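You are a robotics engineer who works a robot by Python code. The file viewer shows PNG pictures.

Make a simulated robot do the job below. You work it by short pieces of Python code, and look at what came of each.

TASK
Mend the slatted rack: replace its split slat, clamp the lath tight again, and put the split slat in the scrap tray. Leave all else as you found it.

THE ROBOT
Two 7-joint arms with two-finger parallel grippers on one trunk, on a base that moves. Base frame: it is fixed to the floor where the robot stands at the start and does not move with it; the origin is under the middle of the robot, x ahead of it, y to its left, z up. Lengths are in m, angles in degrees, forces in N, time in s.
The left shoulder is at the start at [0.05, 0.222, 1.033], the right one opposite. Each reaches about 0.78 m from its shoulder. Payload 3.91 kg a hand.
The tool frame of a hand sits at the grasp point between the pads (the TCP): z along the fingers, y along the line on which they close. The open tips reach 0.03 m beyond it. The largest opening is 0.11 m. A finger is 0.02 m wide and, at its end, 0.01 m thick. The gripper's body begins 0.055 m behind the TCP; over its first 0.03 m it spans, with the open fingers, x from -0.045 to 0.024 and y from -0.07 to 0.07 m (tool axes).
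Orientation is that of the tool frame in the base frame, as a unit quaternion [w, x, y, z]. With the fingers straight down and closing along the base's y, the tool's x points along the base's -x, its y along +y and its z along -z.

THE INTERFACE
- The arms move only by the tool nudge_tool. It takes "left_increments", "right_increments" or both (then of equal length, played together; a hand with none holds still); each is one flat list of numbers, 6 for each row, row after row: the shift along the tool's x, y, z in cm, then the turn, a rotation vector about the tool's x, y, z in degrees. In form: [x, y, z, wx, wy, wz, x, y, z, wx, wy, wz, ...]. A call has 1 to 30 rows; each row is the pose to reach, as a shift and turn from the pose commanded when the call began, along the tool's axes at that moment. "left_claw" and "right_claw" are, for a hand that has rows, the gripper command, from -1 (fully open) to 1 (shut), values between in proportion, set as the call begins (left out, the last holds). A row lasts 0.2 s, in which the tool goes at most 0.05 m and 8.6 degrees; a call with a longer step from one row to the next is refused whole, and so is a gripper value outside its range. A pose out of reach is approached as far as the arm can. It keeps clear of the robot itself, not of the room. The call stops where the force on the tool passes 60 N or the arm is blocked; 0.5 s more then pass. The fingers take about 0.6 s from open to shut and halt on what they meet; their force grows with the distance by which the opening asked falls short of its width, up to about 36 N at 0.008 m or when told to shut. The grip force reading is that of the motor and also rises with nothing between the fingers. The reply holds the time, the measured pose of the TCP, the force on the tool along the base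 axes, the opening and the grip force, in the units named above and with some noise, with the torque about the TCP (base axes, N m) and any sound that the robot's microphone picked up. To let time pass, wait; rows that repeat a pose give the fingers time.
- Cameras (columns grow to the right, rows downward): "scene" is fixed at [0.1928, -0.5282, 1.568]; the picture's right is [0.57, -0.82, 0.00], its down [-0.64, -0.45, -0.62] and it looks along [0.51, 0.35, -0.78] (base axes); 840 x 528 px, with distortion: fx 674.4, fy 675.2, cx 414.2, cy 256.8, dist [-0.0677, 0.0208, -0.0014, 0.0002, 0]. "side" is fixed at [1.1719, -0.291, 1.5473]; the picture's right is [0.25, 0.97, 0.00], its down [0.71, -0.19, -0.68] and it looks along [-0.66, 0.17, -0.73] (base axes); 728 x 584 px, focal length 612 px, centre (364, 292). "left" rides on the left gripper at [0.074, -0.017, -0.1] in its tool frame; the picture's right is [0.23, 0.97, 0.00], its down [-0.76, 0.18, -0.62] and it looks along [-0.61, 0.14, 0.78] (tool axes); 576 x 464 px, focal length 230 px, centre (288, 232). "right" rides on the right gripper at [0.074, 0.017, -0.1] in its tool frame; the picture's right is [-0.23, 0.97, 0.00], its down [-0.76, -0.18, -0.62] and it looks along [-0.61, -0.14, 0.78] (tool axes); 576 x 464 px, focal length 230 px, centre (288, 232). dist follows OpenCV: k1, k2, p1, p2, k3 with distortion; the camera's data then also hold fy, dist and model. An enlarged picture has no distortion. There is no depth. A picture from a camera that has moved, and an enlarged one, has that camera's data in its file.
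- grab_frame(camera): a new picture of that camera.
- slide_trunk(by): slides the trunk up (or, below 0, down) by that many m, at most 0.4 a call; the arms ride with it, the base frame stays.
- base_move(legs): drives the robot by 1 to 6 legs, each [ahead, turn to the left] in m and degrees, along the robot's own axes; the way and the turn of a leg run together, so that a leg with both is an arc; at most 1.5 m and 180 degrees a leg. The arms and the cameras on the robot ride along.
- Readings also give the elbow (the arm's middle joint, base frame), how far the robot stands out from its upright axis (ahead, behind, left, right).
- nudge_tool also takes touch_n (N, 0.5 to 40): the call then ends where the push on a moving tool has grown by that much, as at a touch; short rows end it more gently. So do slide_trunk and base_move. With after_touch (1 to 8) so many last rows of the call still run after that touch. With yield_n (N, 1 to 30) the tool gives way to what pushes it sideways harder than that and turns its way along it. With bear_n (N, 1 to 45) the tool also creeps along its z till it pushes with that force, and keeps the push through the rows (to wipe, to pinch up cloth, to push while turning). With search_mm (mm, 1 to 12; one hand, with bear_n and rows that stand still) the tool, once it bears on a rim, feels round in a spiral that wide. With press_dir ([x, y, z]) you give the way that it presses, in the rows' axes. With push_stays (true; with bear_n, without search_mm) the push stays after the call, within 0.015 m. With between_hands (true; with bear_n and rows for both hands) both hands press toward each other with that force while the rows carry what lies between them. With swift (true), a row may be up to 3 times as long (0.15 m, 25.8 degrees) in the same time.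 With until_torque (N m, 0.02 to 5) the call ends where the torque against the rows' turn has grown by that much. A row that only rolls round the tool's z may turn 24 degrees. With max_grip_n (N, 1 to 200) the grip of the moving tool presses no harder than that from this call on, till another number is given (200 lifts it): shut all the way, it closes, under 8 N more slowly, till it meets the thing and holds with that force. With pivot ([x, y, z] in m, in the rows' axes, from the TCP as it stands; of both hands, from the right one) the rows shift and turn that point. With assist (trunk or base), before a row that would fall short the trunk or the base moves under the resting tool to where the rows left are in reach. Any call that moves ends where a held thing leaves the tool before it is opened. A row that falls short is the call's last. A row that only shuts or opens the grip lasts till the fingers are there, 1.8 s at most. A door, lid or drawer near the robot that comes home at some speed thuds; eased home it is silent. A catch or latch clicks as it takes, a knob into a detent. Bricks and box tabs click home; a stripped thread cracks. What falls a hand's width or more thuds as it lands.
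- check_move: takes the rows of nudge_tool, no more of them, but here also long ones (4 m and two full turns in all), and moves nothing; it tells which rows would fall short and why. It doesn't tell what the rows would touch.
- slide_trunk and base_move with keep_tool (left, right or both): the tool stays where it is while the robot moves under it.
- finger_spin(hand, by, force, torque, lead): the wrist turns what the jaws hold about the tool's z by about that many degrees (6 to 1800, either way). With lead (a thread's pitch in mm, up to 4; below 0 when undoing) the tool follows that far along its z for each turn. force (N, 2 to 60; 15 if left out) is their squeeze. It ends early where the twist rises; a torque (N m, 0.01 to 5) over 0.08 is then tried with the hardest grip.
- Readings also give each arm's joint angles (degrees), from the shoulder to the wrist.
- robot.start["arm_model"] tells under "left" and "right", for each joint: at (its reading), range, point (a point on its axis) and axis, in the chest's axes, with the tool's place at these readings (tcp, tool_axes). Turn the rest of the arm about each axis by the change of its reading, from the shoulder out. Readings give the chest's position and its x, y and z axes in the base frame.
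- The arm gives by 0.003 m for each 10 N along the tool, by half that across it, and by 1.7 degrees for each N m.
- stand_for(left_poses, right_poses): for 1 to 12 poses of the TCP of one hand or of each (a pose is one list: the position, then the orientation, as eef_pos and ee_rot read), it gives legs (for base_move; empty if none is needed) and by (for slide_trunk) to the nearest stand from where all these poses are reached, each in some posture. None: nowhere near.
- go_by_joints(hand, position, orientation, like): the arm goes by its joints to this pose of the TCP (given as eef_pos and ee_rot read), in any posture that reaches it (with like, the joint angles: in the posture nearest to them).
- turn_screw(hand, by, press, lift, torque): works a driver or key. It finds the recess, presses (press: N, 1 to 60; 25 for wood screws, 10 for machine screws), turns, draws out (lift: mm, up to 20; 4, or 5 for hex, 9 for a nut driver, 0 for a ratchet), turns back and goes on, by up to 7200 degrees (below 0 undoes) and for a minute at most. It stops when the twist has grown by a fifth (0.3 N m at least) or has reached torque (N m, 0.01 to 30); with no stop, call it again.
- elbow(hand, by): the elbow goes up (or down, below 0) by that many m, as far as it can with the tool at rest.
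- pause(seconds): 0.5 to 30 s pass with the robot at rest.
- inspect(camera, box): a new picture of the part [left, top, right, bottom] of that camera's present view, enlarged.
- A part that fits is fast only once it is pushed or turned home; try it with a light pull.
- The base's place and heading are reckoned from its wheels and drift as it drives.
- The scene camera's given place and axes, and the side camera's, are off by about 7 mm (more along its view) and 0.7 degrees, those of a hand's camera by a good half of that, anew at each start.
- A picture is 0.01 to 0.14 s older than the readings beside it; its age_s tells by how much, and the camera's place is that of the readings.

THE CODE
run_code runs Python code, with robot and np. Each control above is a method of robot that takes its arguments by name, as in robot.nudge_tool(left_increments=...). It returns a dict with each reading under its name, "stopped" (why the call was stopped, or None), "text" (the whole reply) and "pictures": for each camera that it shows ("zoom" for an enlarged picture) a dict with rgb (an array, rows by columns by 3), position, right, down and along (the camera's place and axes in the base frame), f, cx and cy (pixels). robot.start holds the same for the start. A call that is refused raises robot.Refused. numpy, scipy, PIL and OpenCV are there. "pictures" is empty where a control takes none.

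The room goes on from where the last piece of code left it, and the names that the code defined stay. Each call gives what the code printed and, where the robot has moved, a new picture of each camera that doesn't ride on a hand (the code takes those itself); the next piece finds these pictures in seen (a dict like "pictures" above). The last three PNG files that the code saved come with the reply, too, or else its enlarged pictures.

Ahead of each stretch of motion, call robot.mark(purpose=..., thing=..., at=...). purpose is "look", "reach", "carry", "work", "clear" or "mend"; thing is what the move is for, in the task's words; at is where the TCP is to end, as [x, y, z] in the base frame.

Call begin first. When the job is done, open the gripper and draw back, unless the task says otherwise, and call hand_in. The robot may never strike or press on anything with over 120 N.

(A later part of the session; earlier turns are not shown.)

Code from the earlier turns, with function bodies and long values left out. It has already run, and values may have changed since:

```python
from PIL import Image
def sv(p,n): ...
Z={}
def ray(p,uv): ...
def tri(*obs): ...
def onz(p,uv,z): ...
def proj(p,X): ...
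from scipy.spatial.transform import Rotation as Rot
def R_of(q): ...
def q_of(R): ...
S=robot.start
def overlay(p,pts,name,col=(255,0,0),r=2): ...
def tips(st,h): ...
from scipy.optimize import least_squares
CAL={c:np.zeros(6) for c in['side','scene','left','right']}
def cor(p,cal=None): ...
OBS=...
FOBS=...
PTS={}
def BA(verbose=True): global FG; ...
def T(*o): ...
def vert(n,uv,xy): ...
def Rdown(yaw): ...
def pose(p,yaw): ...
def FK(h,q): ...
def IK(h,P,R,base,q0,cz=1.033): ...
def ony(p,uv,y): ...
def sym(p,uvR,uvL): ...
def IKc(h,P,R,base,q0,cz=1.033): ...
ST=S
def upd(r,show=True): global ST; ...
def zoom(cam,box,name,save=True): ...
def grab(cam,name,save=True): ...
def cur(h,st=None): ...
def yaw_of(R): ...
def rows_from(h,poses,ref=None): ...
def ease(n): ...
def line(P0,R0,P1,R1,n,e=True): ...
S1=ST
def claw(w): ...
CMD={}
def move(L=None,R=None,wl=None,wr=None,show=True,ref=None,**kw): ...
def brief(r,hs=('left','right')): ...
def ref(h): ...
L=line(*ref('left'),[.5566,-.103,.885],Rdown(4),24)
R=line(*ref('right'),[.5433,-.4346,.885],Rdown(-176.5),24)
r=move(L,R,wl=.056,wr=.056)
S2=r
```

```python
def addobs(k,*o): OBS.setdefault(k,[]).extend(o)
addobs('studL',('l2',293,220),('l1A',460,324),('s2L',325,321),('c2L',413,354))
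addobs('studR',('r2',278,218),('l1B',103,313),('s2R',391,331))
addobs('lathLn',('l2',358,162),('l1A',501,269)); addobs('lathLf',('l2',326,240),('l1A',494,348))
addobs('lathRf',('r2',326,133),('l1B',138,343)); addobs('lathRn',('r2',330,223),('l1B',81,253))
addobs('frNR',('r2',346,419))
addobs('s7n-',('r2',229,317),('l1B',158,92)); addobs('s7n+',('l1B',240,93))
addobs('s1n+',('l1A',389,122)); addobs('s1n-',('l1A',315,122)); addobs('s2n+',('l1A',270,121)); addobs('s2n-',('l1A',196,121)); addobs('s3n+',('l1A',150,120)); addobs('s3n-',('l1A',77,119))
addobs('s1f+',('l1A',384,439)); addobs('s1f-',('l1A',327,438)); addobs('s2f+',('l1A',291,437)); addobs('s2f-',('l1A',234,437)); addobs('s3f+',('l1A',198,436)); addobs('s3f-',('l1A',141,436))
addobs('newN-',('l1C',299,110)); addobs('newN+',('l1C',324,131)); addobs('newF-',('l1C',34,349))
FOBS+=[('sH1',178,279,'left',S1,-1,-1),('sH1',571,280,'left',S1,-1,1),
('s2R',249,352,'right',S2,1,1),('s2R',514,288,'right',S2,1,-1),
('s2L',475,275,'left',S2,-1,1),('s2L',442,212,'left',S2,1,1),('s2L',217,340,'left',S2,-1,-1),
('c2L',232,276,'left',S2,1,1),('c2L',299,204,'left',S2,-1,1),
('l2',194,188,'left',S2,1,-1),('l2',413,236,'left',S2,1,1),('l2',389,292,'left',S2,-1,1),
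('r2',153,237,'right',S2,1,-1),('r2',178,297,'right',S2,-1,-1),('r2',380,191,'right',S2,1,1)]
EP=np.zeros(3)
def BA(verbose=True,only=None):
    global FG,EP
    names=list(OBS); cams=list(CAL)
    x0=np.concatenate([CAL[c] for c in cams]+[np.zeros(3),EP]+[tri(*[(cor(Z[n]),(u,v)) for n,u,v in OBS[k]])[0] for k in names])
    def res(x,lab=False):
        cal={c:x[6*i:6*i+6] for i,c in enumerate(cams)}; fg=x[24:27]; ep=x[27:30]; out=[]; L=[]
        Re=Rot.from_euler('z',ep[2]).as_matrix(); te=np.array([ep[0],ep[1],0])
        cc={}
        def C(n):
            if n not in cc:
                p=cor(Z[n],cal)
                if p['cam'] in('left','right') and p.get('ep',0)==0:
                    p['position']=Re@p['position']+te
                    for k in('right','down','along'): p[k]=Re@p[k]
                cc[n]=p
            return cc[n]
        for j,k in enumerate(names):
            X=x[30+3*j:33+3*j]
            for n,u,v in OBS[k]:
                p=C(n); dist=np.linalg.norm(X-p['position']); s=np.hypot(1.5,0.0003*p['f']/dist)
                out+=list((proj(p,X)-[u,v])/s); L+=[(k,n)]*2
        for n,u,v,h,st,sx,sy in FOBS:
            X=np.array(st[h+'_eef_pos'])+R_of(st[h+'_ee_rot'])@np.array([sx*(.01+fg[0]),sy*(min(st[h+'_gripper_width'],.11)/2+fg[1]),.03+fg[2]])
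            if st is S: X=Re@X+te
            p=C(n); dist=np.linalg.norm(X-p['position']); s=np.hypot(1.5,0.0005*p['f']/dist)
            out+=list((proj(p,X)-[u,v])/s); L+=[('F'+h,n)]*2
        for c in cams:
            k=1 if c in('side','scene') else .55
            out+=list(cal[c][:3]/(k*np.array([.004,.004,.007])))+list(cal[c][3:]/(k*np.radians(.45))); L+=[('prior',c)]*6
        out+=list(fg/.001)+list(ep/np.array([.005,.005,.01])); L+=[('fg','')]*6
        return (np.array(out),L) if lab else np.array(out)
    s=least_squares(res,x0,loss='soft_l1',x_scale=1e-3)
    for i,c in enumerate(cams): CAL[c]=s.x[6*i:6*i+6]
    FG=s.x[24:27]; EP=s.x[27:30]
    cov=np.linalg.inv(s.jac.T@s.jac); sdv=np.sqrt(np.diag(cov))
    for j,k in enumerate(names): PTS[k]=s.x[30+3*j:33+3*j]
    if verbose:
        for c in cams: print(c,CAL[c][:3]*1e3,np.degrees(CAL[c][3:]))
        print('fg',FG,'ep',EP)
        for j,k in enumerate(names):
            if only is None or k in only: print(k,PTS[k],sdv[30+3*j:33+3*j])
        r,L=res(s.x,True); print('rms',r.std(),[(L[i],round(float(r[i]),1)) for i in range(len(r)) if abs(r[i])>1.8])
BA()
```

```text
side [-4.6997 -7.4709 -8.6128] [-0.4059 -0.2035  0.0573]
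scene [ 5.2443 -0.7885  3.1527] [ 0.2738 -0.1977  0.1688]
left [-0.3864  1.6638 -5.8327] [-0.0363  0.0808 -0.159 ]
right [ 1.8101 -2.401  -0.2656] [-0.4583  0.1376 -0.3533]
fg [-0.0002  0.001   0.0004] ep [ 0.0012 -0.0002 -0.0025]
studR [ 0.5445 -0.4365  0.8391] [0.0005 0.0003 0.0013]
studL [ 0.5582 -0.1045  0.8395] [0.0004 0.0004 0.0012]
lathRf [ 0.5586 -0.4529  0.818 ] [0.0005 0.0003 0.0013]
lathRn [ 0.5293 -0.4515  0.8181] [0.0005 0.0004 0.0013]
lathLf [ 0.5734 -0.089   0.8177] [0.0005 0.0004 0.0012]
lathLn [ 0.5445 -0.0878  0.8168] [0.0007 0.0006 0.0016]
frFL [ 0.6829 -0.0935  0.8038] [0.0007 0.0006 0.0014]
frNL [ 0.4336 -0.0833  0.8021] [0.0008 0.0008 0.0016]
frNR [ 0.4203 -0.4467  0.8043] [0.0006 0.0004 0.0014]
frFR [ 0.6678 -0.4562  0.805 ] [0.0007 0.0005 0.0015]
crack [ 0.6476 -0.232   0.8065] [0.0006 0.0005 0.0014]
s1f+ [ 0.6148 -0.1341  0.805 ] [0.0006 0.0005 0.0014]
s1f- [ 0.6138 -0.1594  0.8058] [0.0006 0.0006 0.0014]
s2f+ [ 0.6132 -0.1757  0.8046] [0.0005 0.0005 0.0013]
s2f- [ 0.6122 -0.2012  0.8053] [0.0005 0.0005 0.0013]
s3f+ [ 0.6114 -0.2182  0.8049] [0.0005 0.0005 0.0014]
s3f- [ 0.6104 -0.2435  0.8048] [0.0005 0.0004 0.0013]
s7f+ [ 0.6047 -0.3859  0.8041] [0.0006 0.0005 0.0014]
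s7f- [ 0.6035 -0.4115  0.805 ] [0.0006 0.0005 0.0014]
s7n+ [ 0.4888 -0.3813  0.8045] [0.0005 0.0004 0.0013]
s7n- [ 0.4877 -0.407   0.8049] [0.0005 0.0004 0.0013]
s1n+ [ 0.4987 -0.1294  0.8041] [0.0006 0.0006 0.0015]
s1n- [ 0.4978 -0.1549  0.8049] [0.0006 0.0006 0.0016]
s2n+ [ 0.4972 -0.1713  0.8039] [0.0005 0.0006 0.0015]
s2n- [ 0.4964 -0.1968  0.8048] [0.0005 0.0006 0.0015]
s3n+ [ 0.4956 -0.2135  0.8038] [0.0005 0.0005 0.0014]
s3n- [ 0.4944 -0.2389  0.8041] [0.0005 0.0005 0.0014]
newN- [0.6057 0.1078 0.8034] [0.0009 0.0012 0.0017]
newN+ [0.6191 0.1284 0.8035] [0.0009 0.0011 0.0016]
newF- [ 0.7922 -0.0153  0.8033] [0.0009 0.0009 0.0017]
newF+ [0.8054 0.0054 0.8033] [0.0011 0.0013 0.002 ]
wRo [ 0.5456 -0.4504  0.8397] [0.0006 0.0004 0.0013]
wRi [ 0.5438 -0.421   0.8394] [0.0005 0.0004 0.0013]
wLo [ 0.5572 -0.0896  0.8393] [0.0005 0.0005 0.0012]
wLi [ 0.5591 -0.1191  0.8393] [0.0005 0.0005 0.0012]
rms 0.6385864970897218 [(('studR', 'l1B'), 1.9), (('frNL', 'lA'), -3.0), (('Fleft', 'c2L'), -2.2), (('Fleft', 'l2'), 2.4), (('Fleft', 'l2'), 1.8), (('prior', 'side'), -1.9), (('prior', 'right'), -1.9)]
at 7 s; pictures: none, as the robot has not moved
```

```python
def settle_ref(n=6):
    rs=[robot.inspect(camera='side',box=[0,0,100,100]) for _ in range(n)]
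    if 'left_eef_pos' not in rs[0]: return None
    out={}
    for h in('left','right'):
        P=np.mean([r[h+'_eef_pos'] for r in rs],0); R=Rot.from_matrix([R_of(r[h+'_ee_rot']) for r in rs]).mean().as_matrix(); out[h]=(P,R)
        print(h,P,np.std([r[h+'_eef_pos'] for r in rs],0),round(yaw_of(R),2))
    return out
o=settle_ref()
if o: CMD.update(o)
else: CMD.clear()
SL=PTS['studL'].copy(); SR=PTS['studR'].copy()
robot.mark(purpose='reach',thing='wing nuts of the lath',at=[float(SL[0]),float(SL[1]),.854])
L=line(*ref('left'),[SL[0],SL[1],.854],Rdown(3.7),5); R=line(*ref('right'),[SR[0],SR[1],.854],Rdown(-176.5),5)
r=move(L,R)
zoom('left',[200,130,380,275],'l3'); zoom('right',[196,130,376,275],'r3')
```

```text
t 8.1 stopped None ["left joints allow a turn about the tool's z of: [80.0, -280.0]", "right joints allow a turn about the tool's z of: [170.0, -180.0]"] chest [0.109, -0.0135, 1.032]
  left [ 0.5564 -0.1064  0.8534] yaw 3.8 z [0.004 0.004] F [-0.1, 0.1, -0.2] T [0.03, 0.01, 0.01] w 0.056 g 0.1 q [95, 17, -95, 88, -85, 87, -91]
  right [ 0.5436 -0.4367  0.8543] yaw -176.6 z [-0.     0.002] F [0.2, -0.3, -0.2] T [-0.01, -0.04, 0.02] w 0.056 g 0.0 q [-59, 146, 36, 76, -54, 66, 3]
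at 8 s; pictures: scene, side, l3.png, r3.png
```

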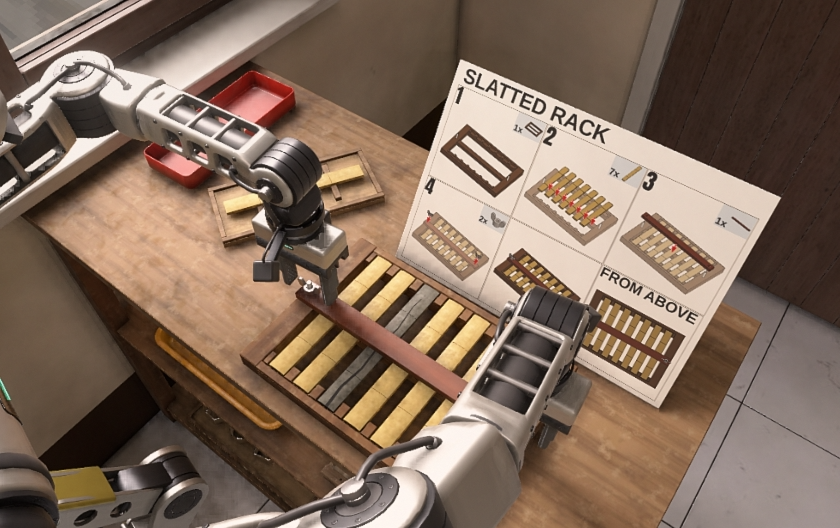

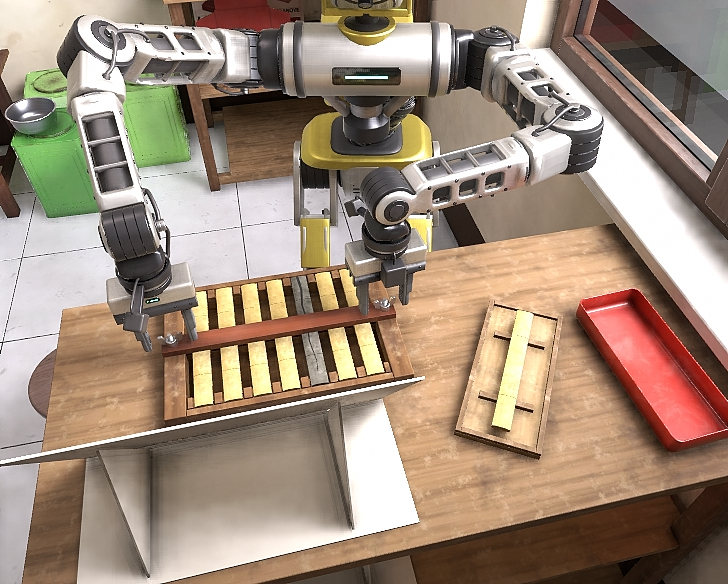

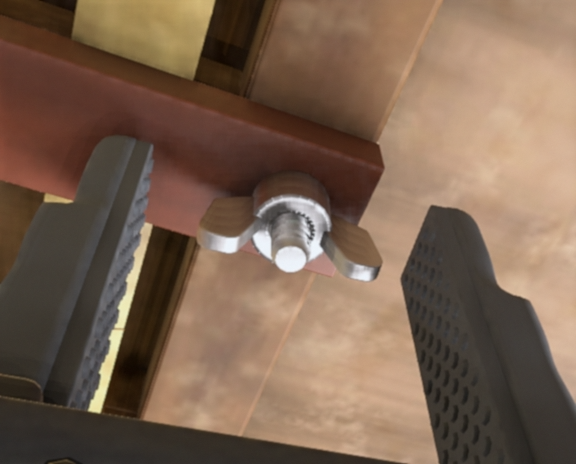

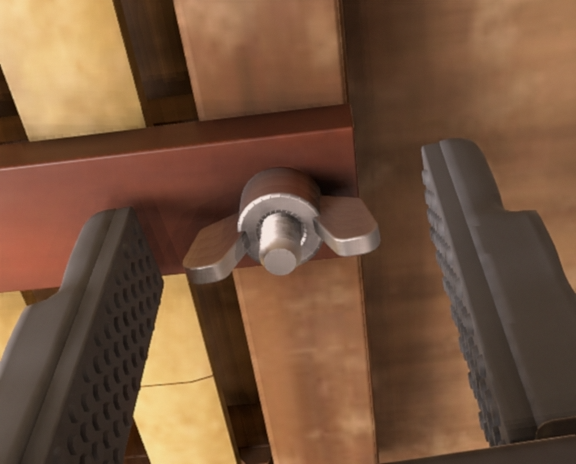

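```python
S3=ST
addobs('studL',('l3',290,259)); addobs('studR',('r3',280,262))
addobs('lathLn',('l3',383,168)); addobs('lathLf',('l3',333,276)); addobs('lathRf',('r3',354,125))
addobs('s7n-',('r3',214,376))
BA(only=['studL','studR','lathLn','lathRf'])
for h,k in(('left','studL'),('right','studR')):
    P,R=cur(h); print(h,R.T@(PTS[k]-P))
print(Z['l3']['position'],Z['r3']['position'])
for i in range(4):
    print(robot.grab_frame(camera='left')['pictures']['left']['position'], robot.grab_frame(camera='left').keys())
```

```text
side [-4.5225 -7.6703 -8.7195] [-0.4191 -0.2179  0.0607]
scene [ 5.104  -0.7378  2.9326] [ 0.2756 -0.1837  0.162 ]
left [-0.2898  1.7063 -5.8231] [-0.0302  0.0575 -0.1731]
right [ 1.6852 -2.4287 -0.1686] [-0.4599  0.1475 -0.3112]
fg [-0.0002  0.001   0.0004] ep [ 0.0011 -0.0003 -0.0024]
studR [ 0.5445 -0.4366  0.8392] [0.0005 0.0003 0.0012]
studL [ 0.5582 -0.1046  0.8394] [0.0004 0.0003 0.0011]
lathRf [ 0.5587 -0.4531  0.818 ] [0.0004 0.0003 0.0013]
lathLn [ 0.5445 -0.0879  0.8168] [0.0006 0.0006 0.0016]
rms 0.6432901437064852 [(('frNL', 'lA'), -3.1), (('Fleft', 'c2L'), -2.3), (('Fleft', 'l2'), 2.4), (('prior', 'side'), -1.9), (('prior', 'right'), -1.9)]
left [-0.0019  0.0016  0.014 ]
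right [ 0.0009 -0.      0.0151]
[ 0.4838 -0.1288  0.9545] [ 0.6182 -0.4501  0.9545]
[ 0.4838 -0.1288  0.9545] dict_keys(['stopped', 'text', 'taken', 'pictures'])
[ 0.4838 -0.1288  0.9545] dict_keys(['stopped', 'text', 'taken', 'pictures'])
[ 0.4838 -0.1288  0.9545] dict_keys(['stopped', 'text', 'taken', 'pictures'])
[ 0.4838 -0.1288  0.9545] dict_keys(['stopped', 'text', 'taken', 'pictures'])
at 8 s; pictures: none, as the robot has not moved
```

```python
SL=PTS['studL'].copy(); SR=PTS['studR'].copy()
zoom('side',[158,322,188,346],'hR0',False); zoom('side',[370,290,400,314],'hL0',False)
CMD.clear()
robot.mark(purpose='work',thing='wing nuts of the lath',at=[float(SL[0]),float(SL[1]),.854])
ang=[0,0,0,0,2,5,8,11,11,11]
L=[([SL[0],SL[1],.8537],Rdown(3.7+a)) for a in ang]; R=[([SR[0],SR[1],.854],Rdown(-176.5+a)) for a in ang]
r=move(L,R,wl=0,wr=0)
zoom('left',[200,130,380,275],'l4'); zoom('right',[196,130,376,275],'r4')
```

```text
t 10.1 stopped None ["left joints allow a turn about the tool's z of: [90.0, -270.0]", "right joints allow a turn about the tool's z of: [180.0, -170.0]"] chest [0.1088, -0.0136, 1.0323]
  left [ 0.5596 -0.1032  0.855 ] yaw 14.4 z [-0.004 -0.001] F [-3.5, -0.6, 1.7] T [0.01, 0.0, -0.07] w 0.0361 g 36.3 q [95, 18, -95, 88, -85, 87, -81]
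  right [ 0.544  -0.4352  0.8551] yaw -165.5 z [ 0.004 -0.003] F [1.0, 1.4, -0.5] T [-0.02, 0.01, -0.07] w 0.0358 g 36.0 q [-60, 145, 39, 77, -57, 67, -6]
at 10 s; pictures: scene, side, l4.png, r4.png
```

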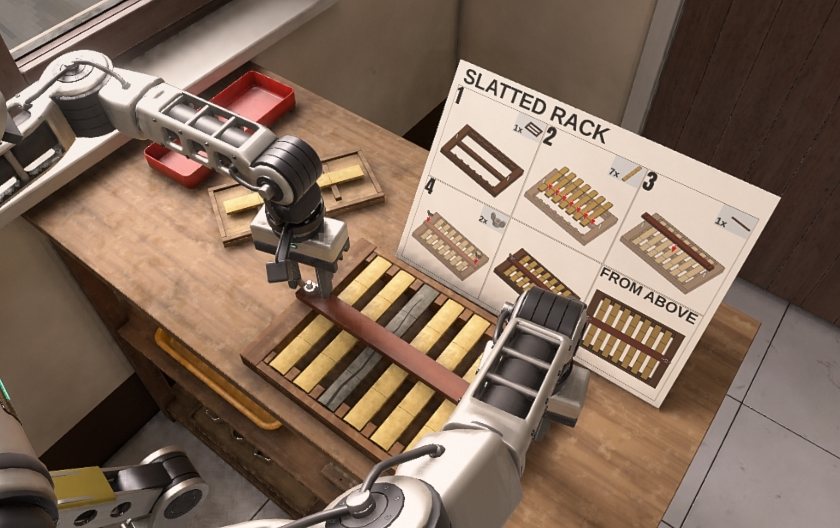

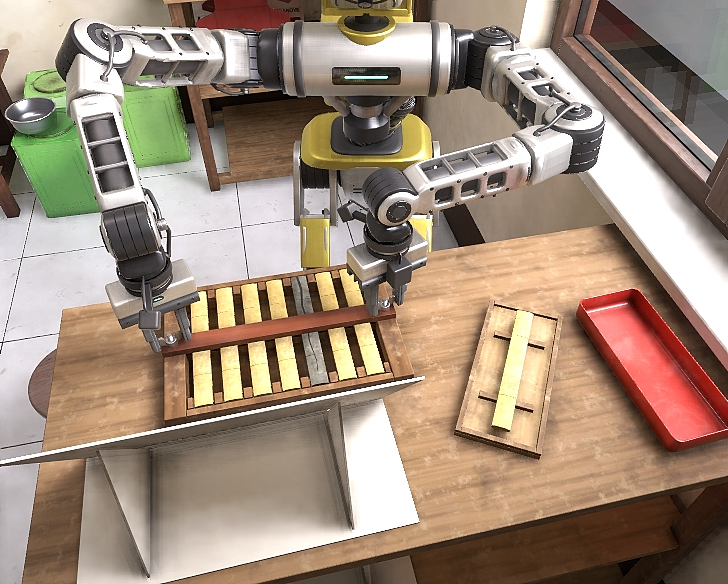

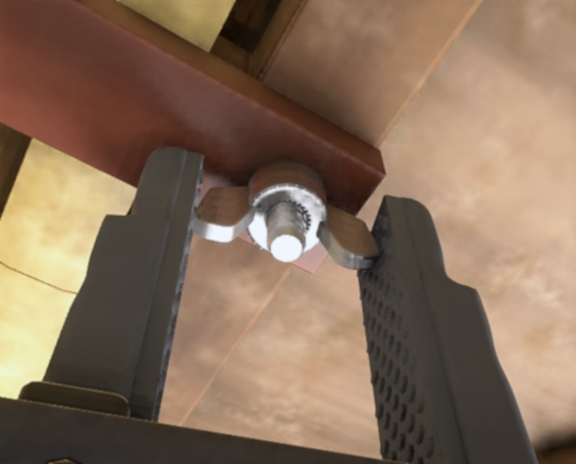

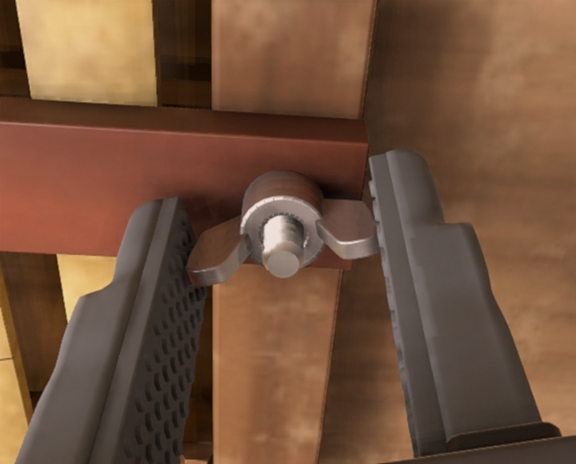

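```python
for h,n,uv in(('left','l4',(286,247)),('right','r4',(283,265))):
    X=onz(cor(Z[n]),uv,.8393); P,R=cur(h); print(h,X,R.T@(X-P))
def showpts(cam,box,name,keys):
    p=zoom(cam,box,name,False); overlay(cor(p),[PTS[k] if isinstance(k,str) else k for k in keys],name+'.png',col=(0,255,0),r=3); return p
showpts('side',[280,260,430,400],'a',['frFL','crack','s1f+','s1f-','s2f+','s2f-','s3f+','s3f-','studL','lathLf','s3n+','s3n-'])
showpts('side',[140,300,280,430],'b',['frFR','s7f+','s7f-','studR','lathRf'])
```

```text
left [ 0.5575 -0.1036  0.8393] [0.002  0.0001 0.0157]
right [ 0.5439 -0.437   0.8393] [-0.0006  0.0016  0.0158]
at 10 s; pictures: a.png, b.png
```

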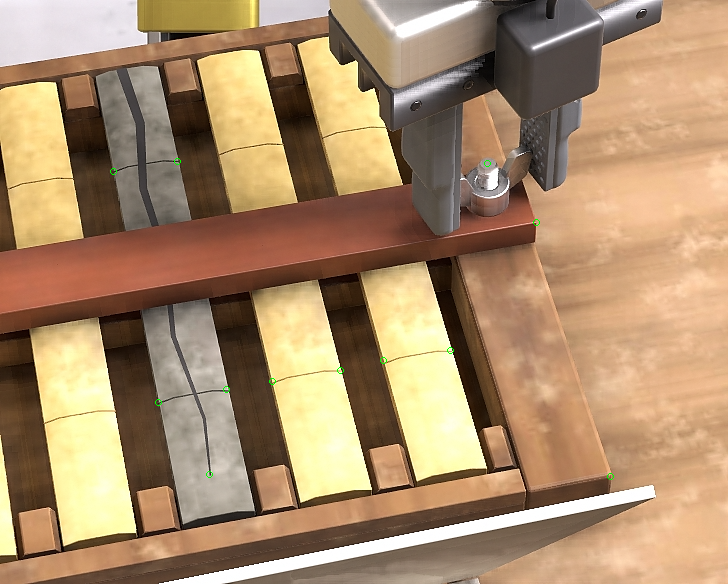

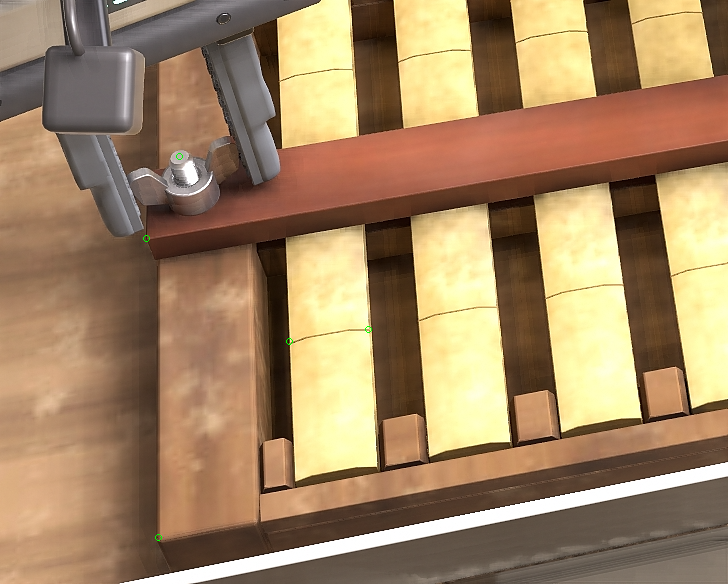

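```python
def spin_rows(h,off,angs,dz):
    P0,R0=ref(h); c=P0+R0@np.array([off[0],off[1],0]); out=[]
    for a in angs:
        R=Rot.from_euler('z',a,degrees=True).as_matrix()@R0
        out.append((c-R@np.array([off[0],off[1],0])+np.array([0,0,dz*a/angs[-1]]),R))
    return out
angs=[14,35,56,77,98,119,133,140]
try:
    r=move(spin_rows('left',(.0017,0),angs,.0005),spin_rows('right',(-.0006,.0004),angs,.0005))
except robot.Refused as e:
    print('refused',e)
zoom('side',[158,322,188,346],'hR1'); zoom('left',[200,130,380,275],'l5'); zoom('right',[196,130,376,275],'r5')
```

```text
t 12.1 stopped None ["left joints allow a turn about the tool's z of: [230.0, -110.0]", "right joints allow a turn about the tool's z of: [320.0, -30.0]"] chest [0.109, -0.0134, 1.0325]
  left [ 0.5558 -0.1037  0.8551] yaw 154.8 z [ 0.002 -0.   ] F [-0.5, 0.1, 2.8] T [0.05, 0.0, -0.03] w 0.0361 g 36.4 q [100, 17, -100, 88, -80, 83, 60]
  right [ 0.5441 -0.4354  0.8556] yaw -25.3 z [ 0.008 -0.002] F [2.9, 1.2, -0.2] T [0.18, -0.15, -0.06] w 0.0358 g 36.1 q [-67, 139, 54, 77, -68, 74, -143]
at 12 s; pictures: scene, side, hR1.png, l5.png, r5.png
```

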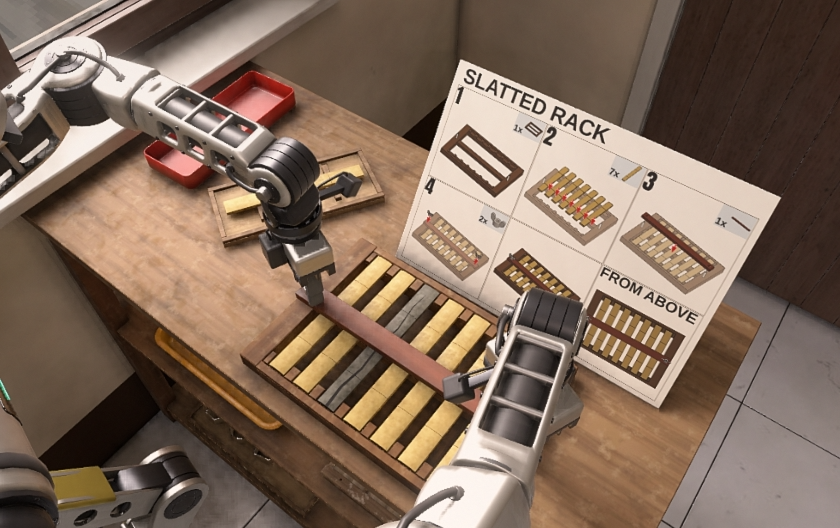

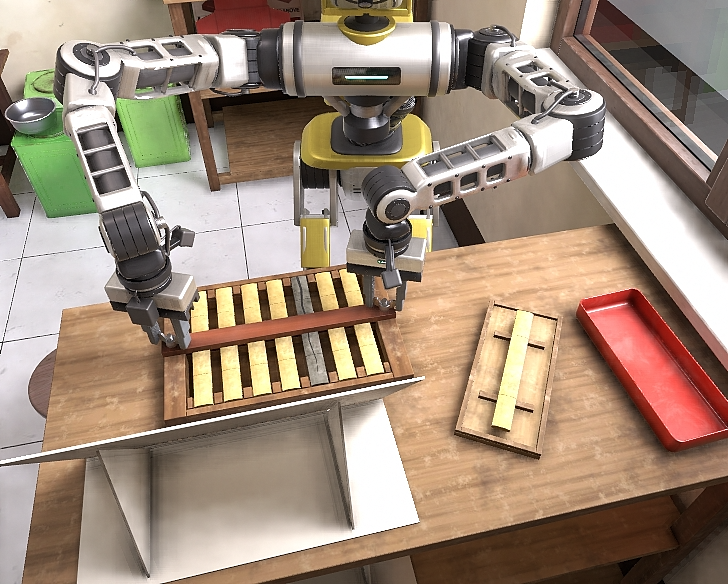

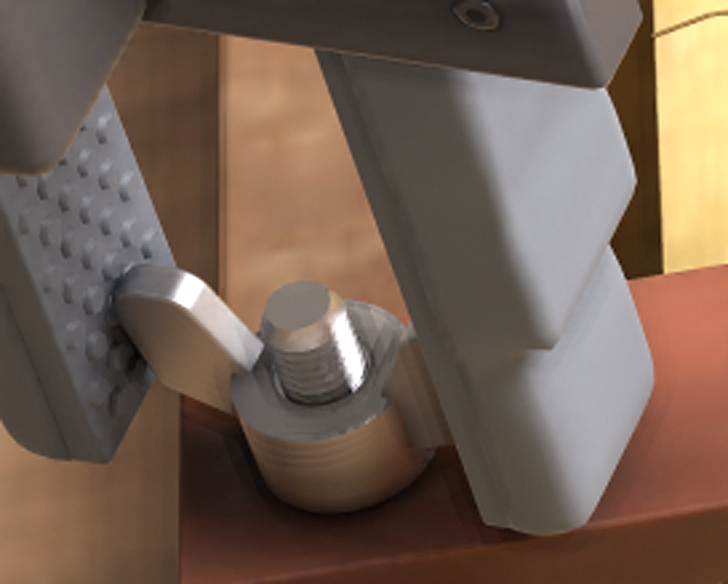

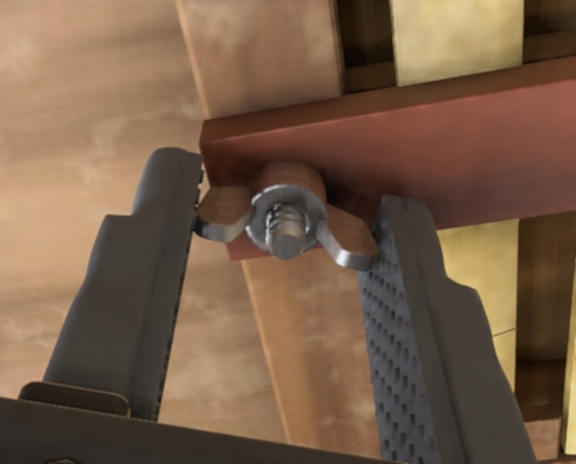

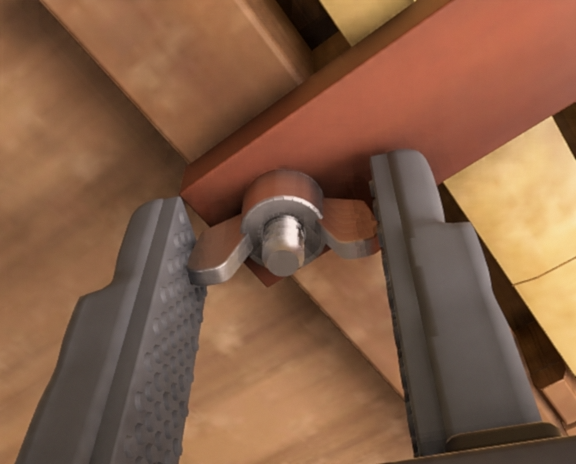

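```python
a=Z['hR0']['rgb'][250:560,180:480]; b=Z['hR1']['rgb'][250:560,180:480]
im=Image.fromarray(np.hstack([a,b])).resize((1200,620),Image.LANCZOS); im.save('a.png')
import cv2
for n in('hR0','hR1'):
    g=cv2.GaussianBlur(Z[n]['rgb'].astype(float),(0,0),1.5)
    col=g[270:540,310:330].mean(1); d=np.linalg.norm(np.diff(col,axis=0),axis=1)
    from scipy.signal import find_peaks
    pk,_=find_peaks(d,height=2); print(n,[(int(270+k),round(float(d[k]),1)) for k in pk])
print(proj(cor(Z['hR1']),SR)-proj(cor(Z['hR1']),SR+[0,0,.001]))
```

```text
hR0 [(284, 12.1), (326, 8.6), (333, 3.4), (341, 3.7), (350, 7.0), (359, 7.3), (367, 9.2), (376, 9.5), (385, 13.3), (389, 5.2), (394, 9.9), (398, 2.1), (402, 17.3), (409, 10.0), (416, 18.0), (432, 2.0), (438, 7.2), (445, 19.8), (478, 2.0), (504, 4.2), (511, 6.9), (517, 8.3)]
hR1 [(282, 4.3), (313, 3.0), (318, 2.0), (347, 13.0), (356, 2.7), (374, 2.2), (382, 2.7), (392, 9.5), (400, 7.3), (405, 12.3), (417, 3.0), (439, 5.4), (443, 4.3), (453, 2.6), (461, 2.7), (472, 2.7), (500, 3.5), (505, 3.7), (511, 7.7), (517, 2.5), (526, 2.1), (533, 2.1)]
[2.5533 6.6462]
at 12 s; pictures: a.png
```

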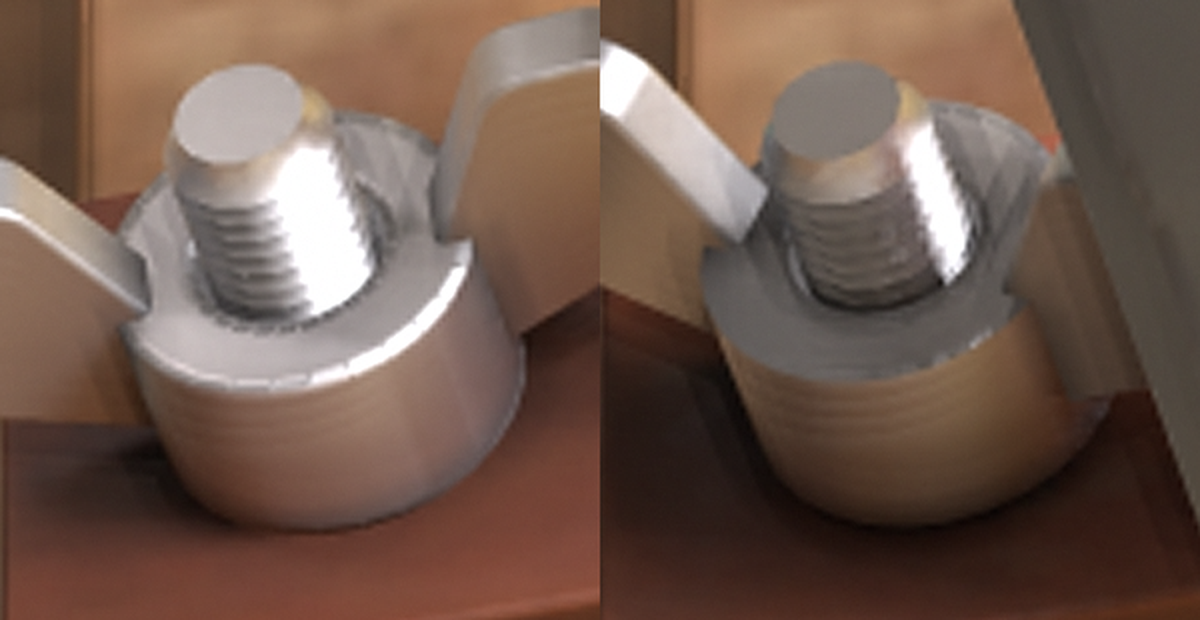

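```python
AX={'left':np.array([.5566,-.105]),'right':np.array([.5443,-.4369])}
Z0={'left':.8537,'right':.854}
TURN={'left':151.,'right':151.}
YAW={'left':154.7,'right':-25.5}
PROF=np.cumsum([17,23.5,24,24,24,24,23.5,20])/180
PROF=np.cumsum([18,23.9,23.9,23.9,23.9,23.9,23.9,18.6])/180
def zz(h,turn=None): return Z0[h]+(TURN[h] if turn is None else turn)/360*.00125
def roll(d,w,grip,show=False,**kw):
    ps={}
    for h in('left','right'):
        P0,R0=ref(h); out=[(P0,R0)]
        P1=np.r_[AX[h],zz(h,TURN[h]+(d[h] if grip else 0))]
        for t in PROF: out.append((P0+(P1-P0)*t,Rdown(YAW[h]+d[h]*t)))
        ps[h]=out
    r=move(ps['left'],ps['right'],wl=w,wr=w,show=False,**kw)
    s='t %.1f %s'%(r['t'],'grip' if grip else 'back')
    ok=not r['stopped']
    for h in('left','right'):
        YAW[h]+=d[h]
        if grip: TURN[h]+=d[h]
        P,R=cur(h); F=np.array(r[h+'_ft_force'])
        s+=' | %s y%.1f F%s Tz%.2f w%.4f g%.0f j%s'%(P,yaw_of(R),F,r[h+'_torque'][2],r[h+'_gripper_width'],r[h+'_finger_force'],np.round(r[h+'_joint angles'][:2]).astype(int))
        if np.linalg.norm(F)>12 or abs(r[h+'_torque'][2])>.2: ok=False
        if grip and not(.0352<r[h+'_gripper_width']<.039): ok=False
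    print(s,r['stopped'] or '', [l for l in r['text'].split('\n') if 'sound' in l or 'heard' in l])
    return ok
robot.mark(purpose='work',thing='wing nuts of the lath',at=[.5576,-.104,.857])
for i in range(3):
    if not roll({'left':-180,'right':-180},.050,False): break
    if not roll({'left':180,'right':120 if i==0 else 180},.034,True): break
print(TURN,YAW)
zoom('side',[158,322,188,346],'hR2'); zoom('left',[200,130,380,275],'l5'); zoom('right',[196,130,376,275],'r5')
```

```text
t 14.8 back | [ 0.5576 -0.1053  0.8557] y-25.5 F[ 0.3  0.5 -0.7] Tz-0.01 w0.0500 g0 j[95 18] | [ 0.544  -0.4354  0.8552] y154.5 F[ 0.3 -0.1  0.2] Tz-0.01 w0.0503 g0 j[-58 147]  []
t 17.7 grip | [ 0.5583 -0.1047  0.8542] y154.9 F[-0.2  0.2 -0.5] Tz0.08 w0.0366 g11 j[100  17] | [ 0.5452 -0.4355  0.8551] y-85.4 F[-0.8 -0.7  0.9] Tz0.04 w0.0367 g10 j[-65 141]  []
t 20.9 back | [ 0.5585 -0.1044  0.854 ] y-25.4 F[ 0.1  0.4 -0.9] Tz0.00 w0.0496 g0 j[95 18] | [ 0.5432 -0.4357  0.8545] y94.9 F[ 0.5  0.  -1.3] Tz0.01 w0.0499 g0 j[-58 147]  []
t 23.8 grip | [ 0.5566 -0.1041  0.8553] y154.8 F[-2.3 -0.1  0.7] Tz0.05 w0.0365 g11 j[99 17] | [ 0.544  -0.4359  0.8554] y-85.2 F[-0.1  0.9 -0.7] Tz0.03 w0.0366 g11 j[-67 139]  []
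t 27.0 back | [ 0.5585 -0.1036  0.8558] y-25.4 F[1.  0.1 0.5] Tz-0.01 w0.0499 g0 j[94 18] | [ 0.5438 -0.436   0.8554] y94.6 F[0.1 0.5 1. ] Tz0.01 w0.0494 g0 j[-59 146]  []
t 29.9 grip | [ 0.5562 -0.1042  0.8564] y154.9 F[-1.3 -0.6  0.4] Tz0.05 w0.0367 g11 j[99 17] | [ 0.5434 -0.4354  0.8555] y-85.1 F[ 0.7  0.7 -0.4] Tz0.07 w0.0366 g11 j[-67 139]  []
{'left': 691.0, 'right': 631.0} {'left': 154.7, 'right': -85.5}
at 30 s; pictures: scene, side, hR2.png, l5.png, r5.png
```

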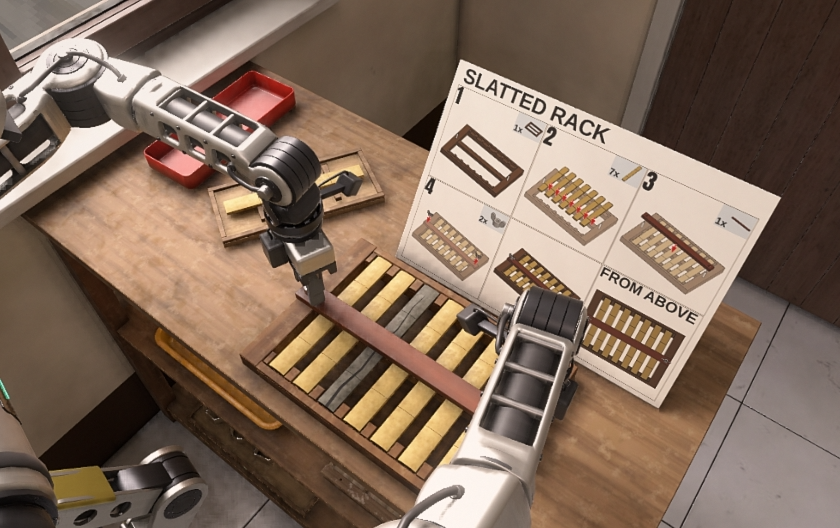

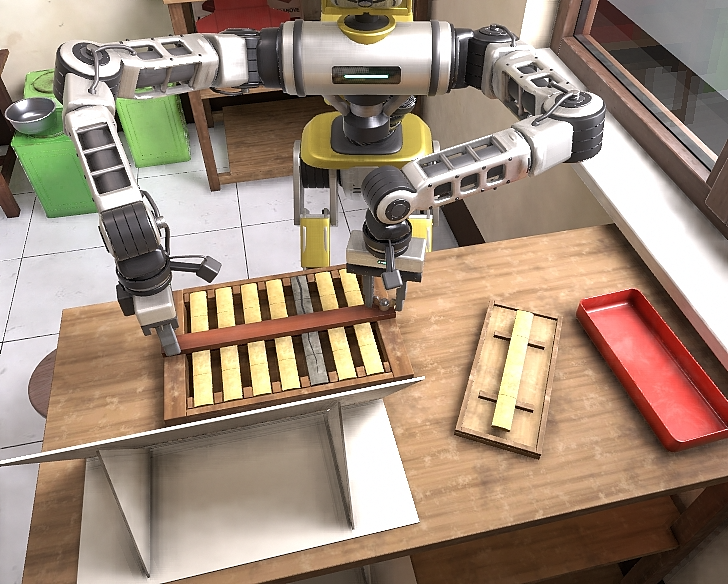

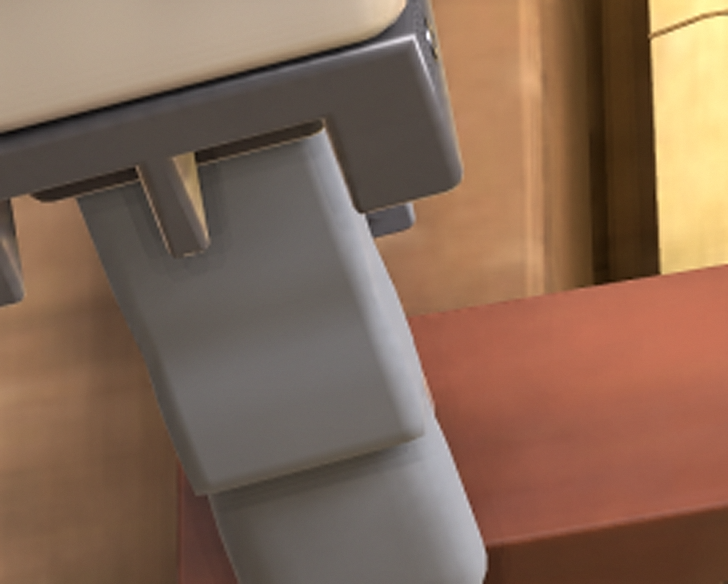

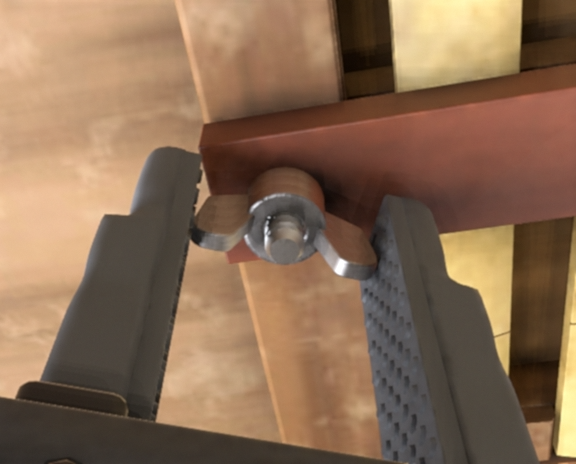

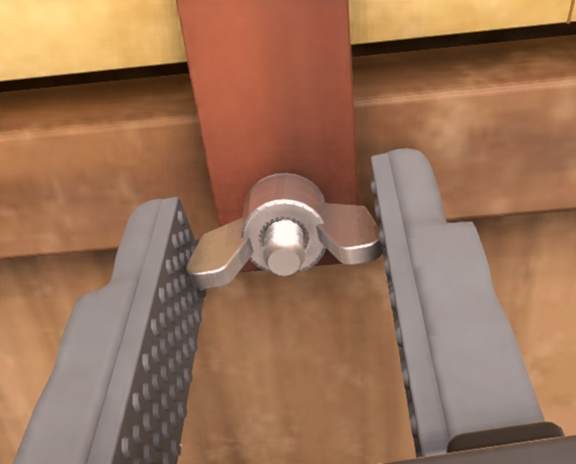

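```python
for i in range(8):
    if not roll({'left':-180,'right':-180},.049,False): break
    if not roll({'left':180,'right':180},.034,True): break
print(TURN,YAW)
zoom('side',[365,280,405,312],'hL2'); zoom('left',[200,130,380,275],'l5'); zoom('right',[196,130,376,275],'r5')
```

```text
t 33.2 back | [ 0.5562 -0.1038  0.8568] y-25.3 F[-0.6 -0.3  0. ] Tz-0.02 w0.0485 g0 j[95 18] | [ 0.5439 -0.4359  0.8551] y94.5 F[ 0.2 -0.1 -0.1] Tz0.00 w0.0486 g0 j[-59 146]  []
t 35.7 grip | [ 0.5581 -0.1049  0.8577] y154.9 F[ 1.3 -1.   0.9] Tz0.02 w0.0368 g11 j[100  17] | [ 0.5437 -0.4353  0.8558] y-85.1 F[-1.6  2.4 -0.4] Tz-0.04 w0.0367 g11 j[-68 139]  []
t 38.2 back | [ 0.5584 -0.1042  0.8575] y-25.4 F[ 0.3 -0.4  0.4] Tz-0.01 w0.0487 g0 j[94 18] | [ 0.5455 -0.4361  0.8565] y94.6 F[ 0.5  0.4 -0.8] Tz0.00 w0.0485 g0 j[-59 146]  []
t 40.8 grip | [ 0.5584 -0.1046  0.8579] y155.0 F[ 0.4 -0.8  0.5] Tz0.00 w0.0365 g11 j[99 17] | [ 0.5432 -0.4357  0.8576] y-85.2 F[-2.   2.6 -0.8] Tz-0.04 w0.0367 g11 j[-67 140]  []
t 43.3 back | [ 0.5581 -0.1038  0.8574] y-25.2 F[-0.5 -0.3  0. ] Tz-0.01 w0.0486 g0 j[94 18] | [ 0.5446 -0.4361  0.8566] y94.6 F[-0.5 -0.3  0.3] Tz0.03 w0.0485 g0 j[-58 146]  []
t 45.8 grip | [ 0.5579 -0.1047  0.858 ] y154.6 F[ 0.8 -3.1 -3.1] Tz-0.02 w0.0368 g11 j[100  18] | [ 0.5447 -0.4361  0.8571] y-85.1 F[ 1.9  2.6 -2.8] Tz-0.01 w0.0369 g11 j[-67 139]  []
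t 48.3 back | [ 0.5576 -0.1031  0.8584] y-25.2 F[ 0.2  0.  -0.1] Tz-0.01 w0.0487 g0 j[95 18] | [ 0.5441 -0.4358  0.8582] y94.5 F[ 0.6 -0.4  0. ] Tz-0.02 w0.0485 g0 j[-58 147]  []
t 51.2 grip | [ 0.5574 -0.1029  0.8587] y154.7 F[-0.6 -0.4 -0.5] Tz0.00 w0.0367 g11 j[99 17] | [ 0.5429 -0.4348  0.8586] y-85.1 F[-0.1  0.7  0.1] Tz-0.06 w0.0365 g11 j[-67 139]  []
t 53.7 back | [ 0.5572 -0.1038  0.858 ] y-25.4 F[ 0.3 -0.6  0. ] Tz0.01 w0.0485 g0 j[95 18] | [ 0.5431 -0.4349  0.8584] y94.6 F[-1.3  0.6  0.1] Tz0.02 w0.0485 g0 j[-59 145]  []
t 56.2 grip | [ 0.5571 -0.1034  0.8598] y154.7 F[ 0.5 -1.1  1.1] Tz-0.01 w0.0366 g11 j[99 17] | [ 0.5434 -0.4351  0.8587] y-85.5 F[ 0.7 -0.4  1.2] Tz0.01 w0.0363 g11 j[-67 139]  []
t 58.7 back | [ 0.5574 -0.1036  0.8594] y-25.4 F[-0.5 -0.7 -0.2] Tz0.03 w0.0485 g0 j[95 18] | [ 0.5446 -0.4369  0.858 ] y94.5 F[-0.2  0.4  0.4] Tz0.00 w0.0485 g0 j[-59 146]  []
t 61.2 grip | [ 0.5574 -0.1036  0.8599] y154.7 F[ 0.4 -1.8  0.8] Tz0.01 w0.0366 g11 j[99 17] | [ 0.543  -0.4357  0.8579] y-85.2 F[-0.3 -0.3  0.3] Tz-0.04 w0.0365 g11 j[-67 139]  []
t 63.7 back | [ 0.5579 -0.1044  0.8597] y-25.4 F[-0.6  0.6  0.1] Tz0.01 w0.0485 g0 j[95 18] | [ 0.544  -0.4338  0.86  ] y94.6 F[-0.6 -0.7  0.7] Tz0.02 w0.0485 g0 j[-59 146]  []
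t 66.2 grip | [ 0.5576 -0.1048  0.8598] y154.8 F[ 0.4 -0.9  0.6] Tz0.02 w0.0366 g11 j[100  17] | [ 0.5431 -0.4363  0.8594] y-85.2 F[-1.5 -1.6  0.6] Tz0.02 w0.0367 g11 j[-67 139]  []
t 68.7 back | [ 0.5581 -0.1043  0.8604] y-25.2 F[-0.3 -1.  -0.5] Tz0.02 w0.0485 g0 j[94 18] | [ 0.5436 -0.4355  0.8593] y94.5 F[-0.1 -0.3  0.2] Tz-0.01 w0.0486 g0 j[-59 145]  []
t 71.2 grip | [ 0.5574 -0.1029  0.862 ] y154.8 F[-0.3  0.2 -0.2] Tz0.00 w0.0368 g11 j[100  17] | [ 0.5447 -0.4362  0.8601] y-85.2 F[ 0.6  0.2 -0.2] Tz-0.02 w0.0364 g11 j[-66 139]  []
{'left': 2131.0, 'right': 2071.0} {'left': 154.7, 'right': -85.5}
at 71 s; pictures: scene, side, hL2.png, l5.png, r5.png
```

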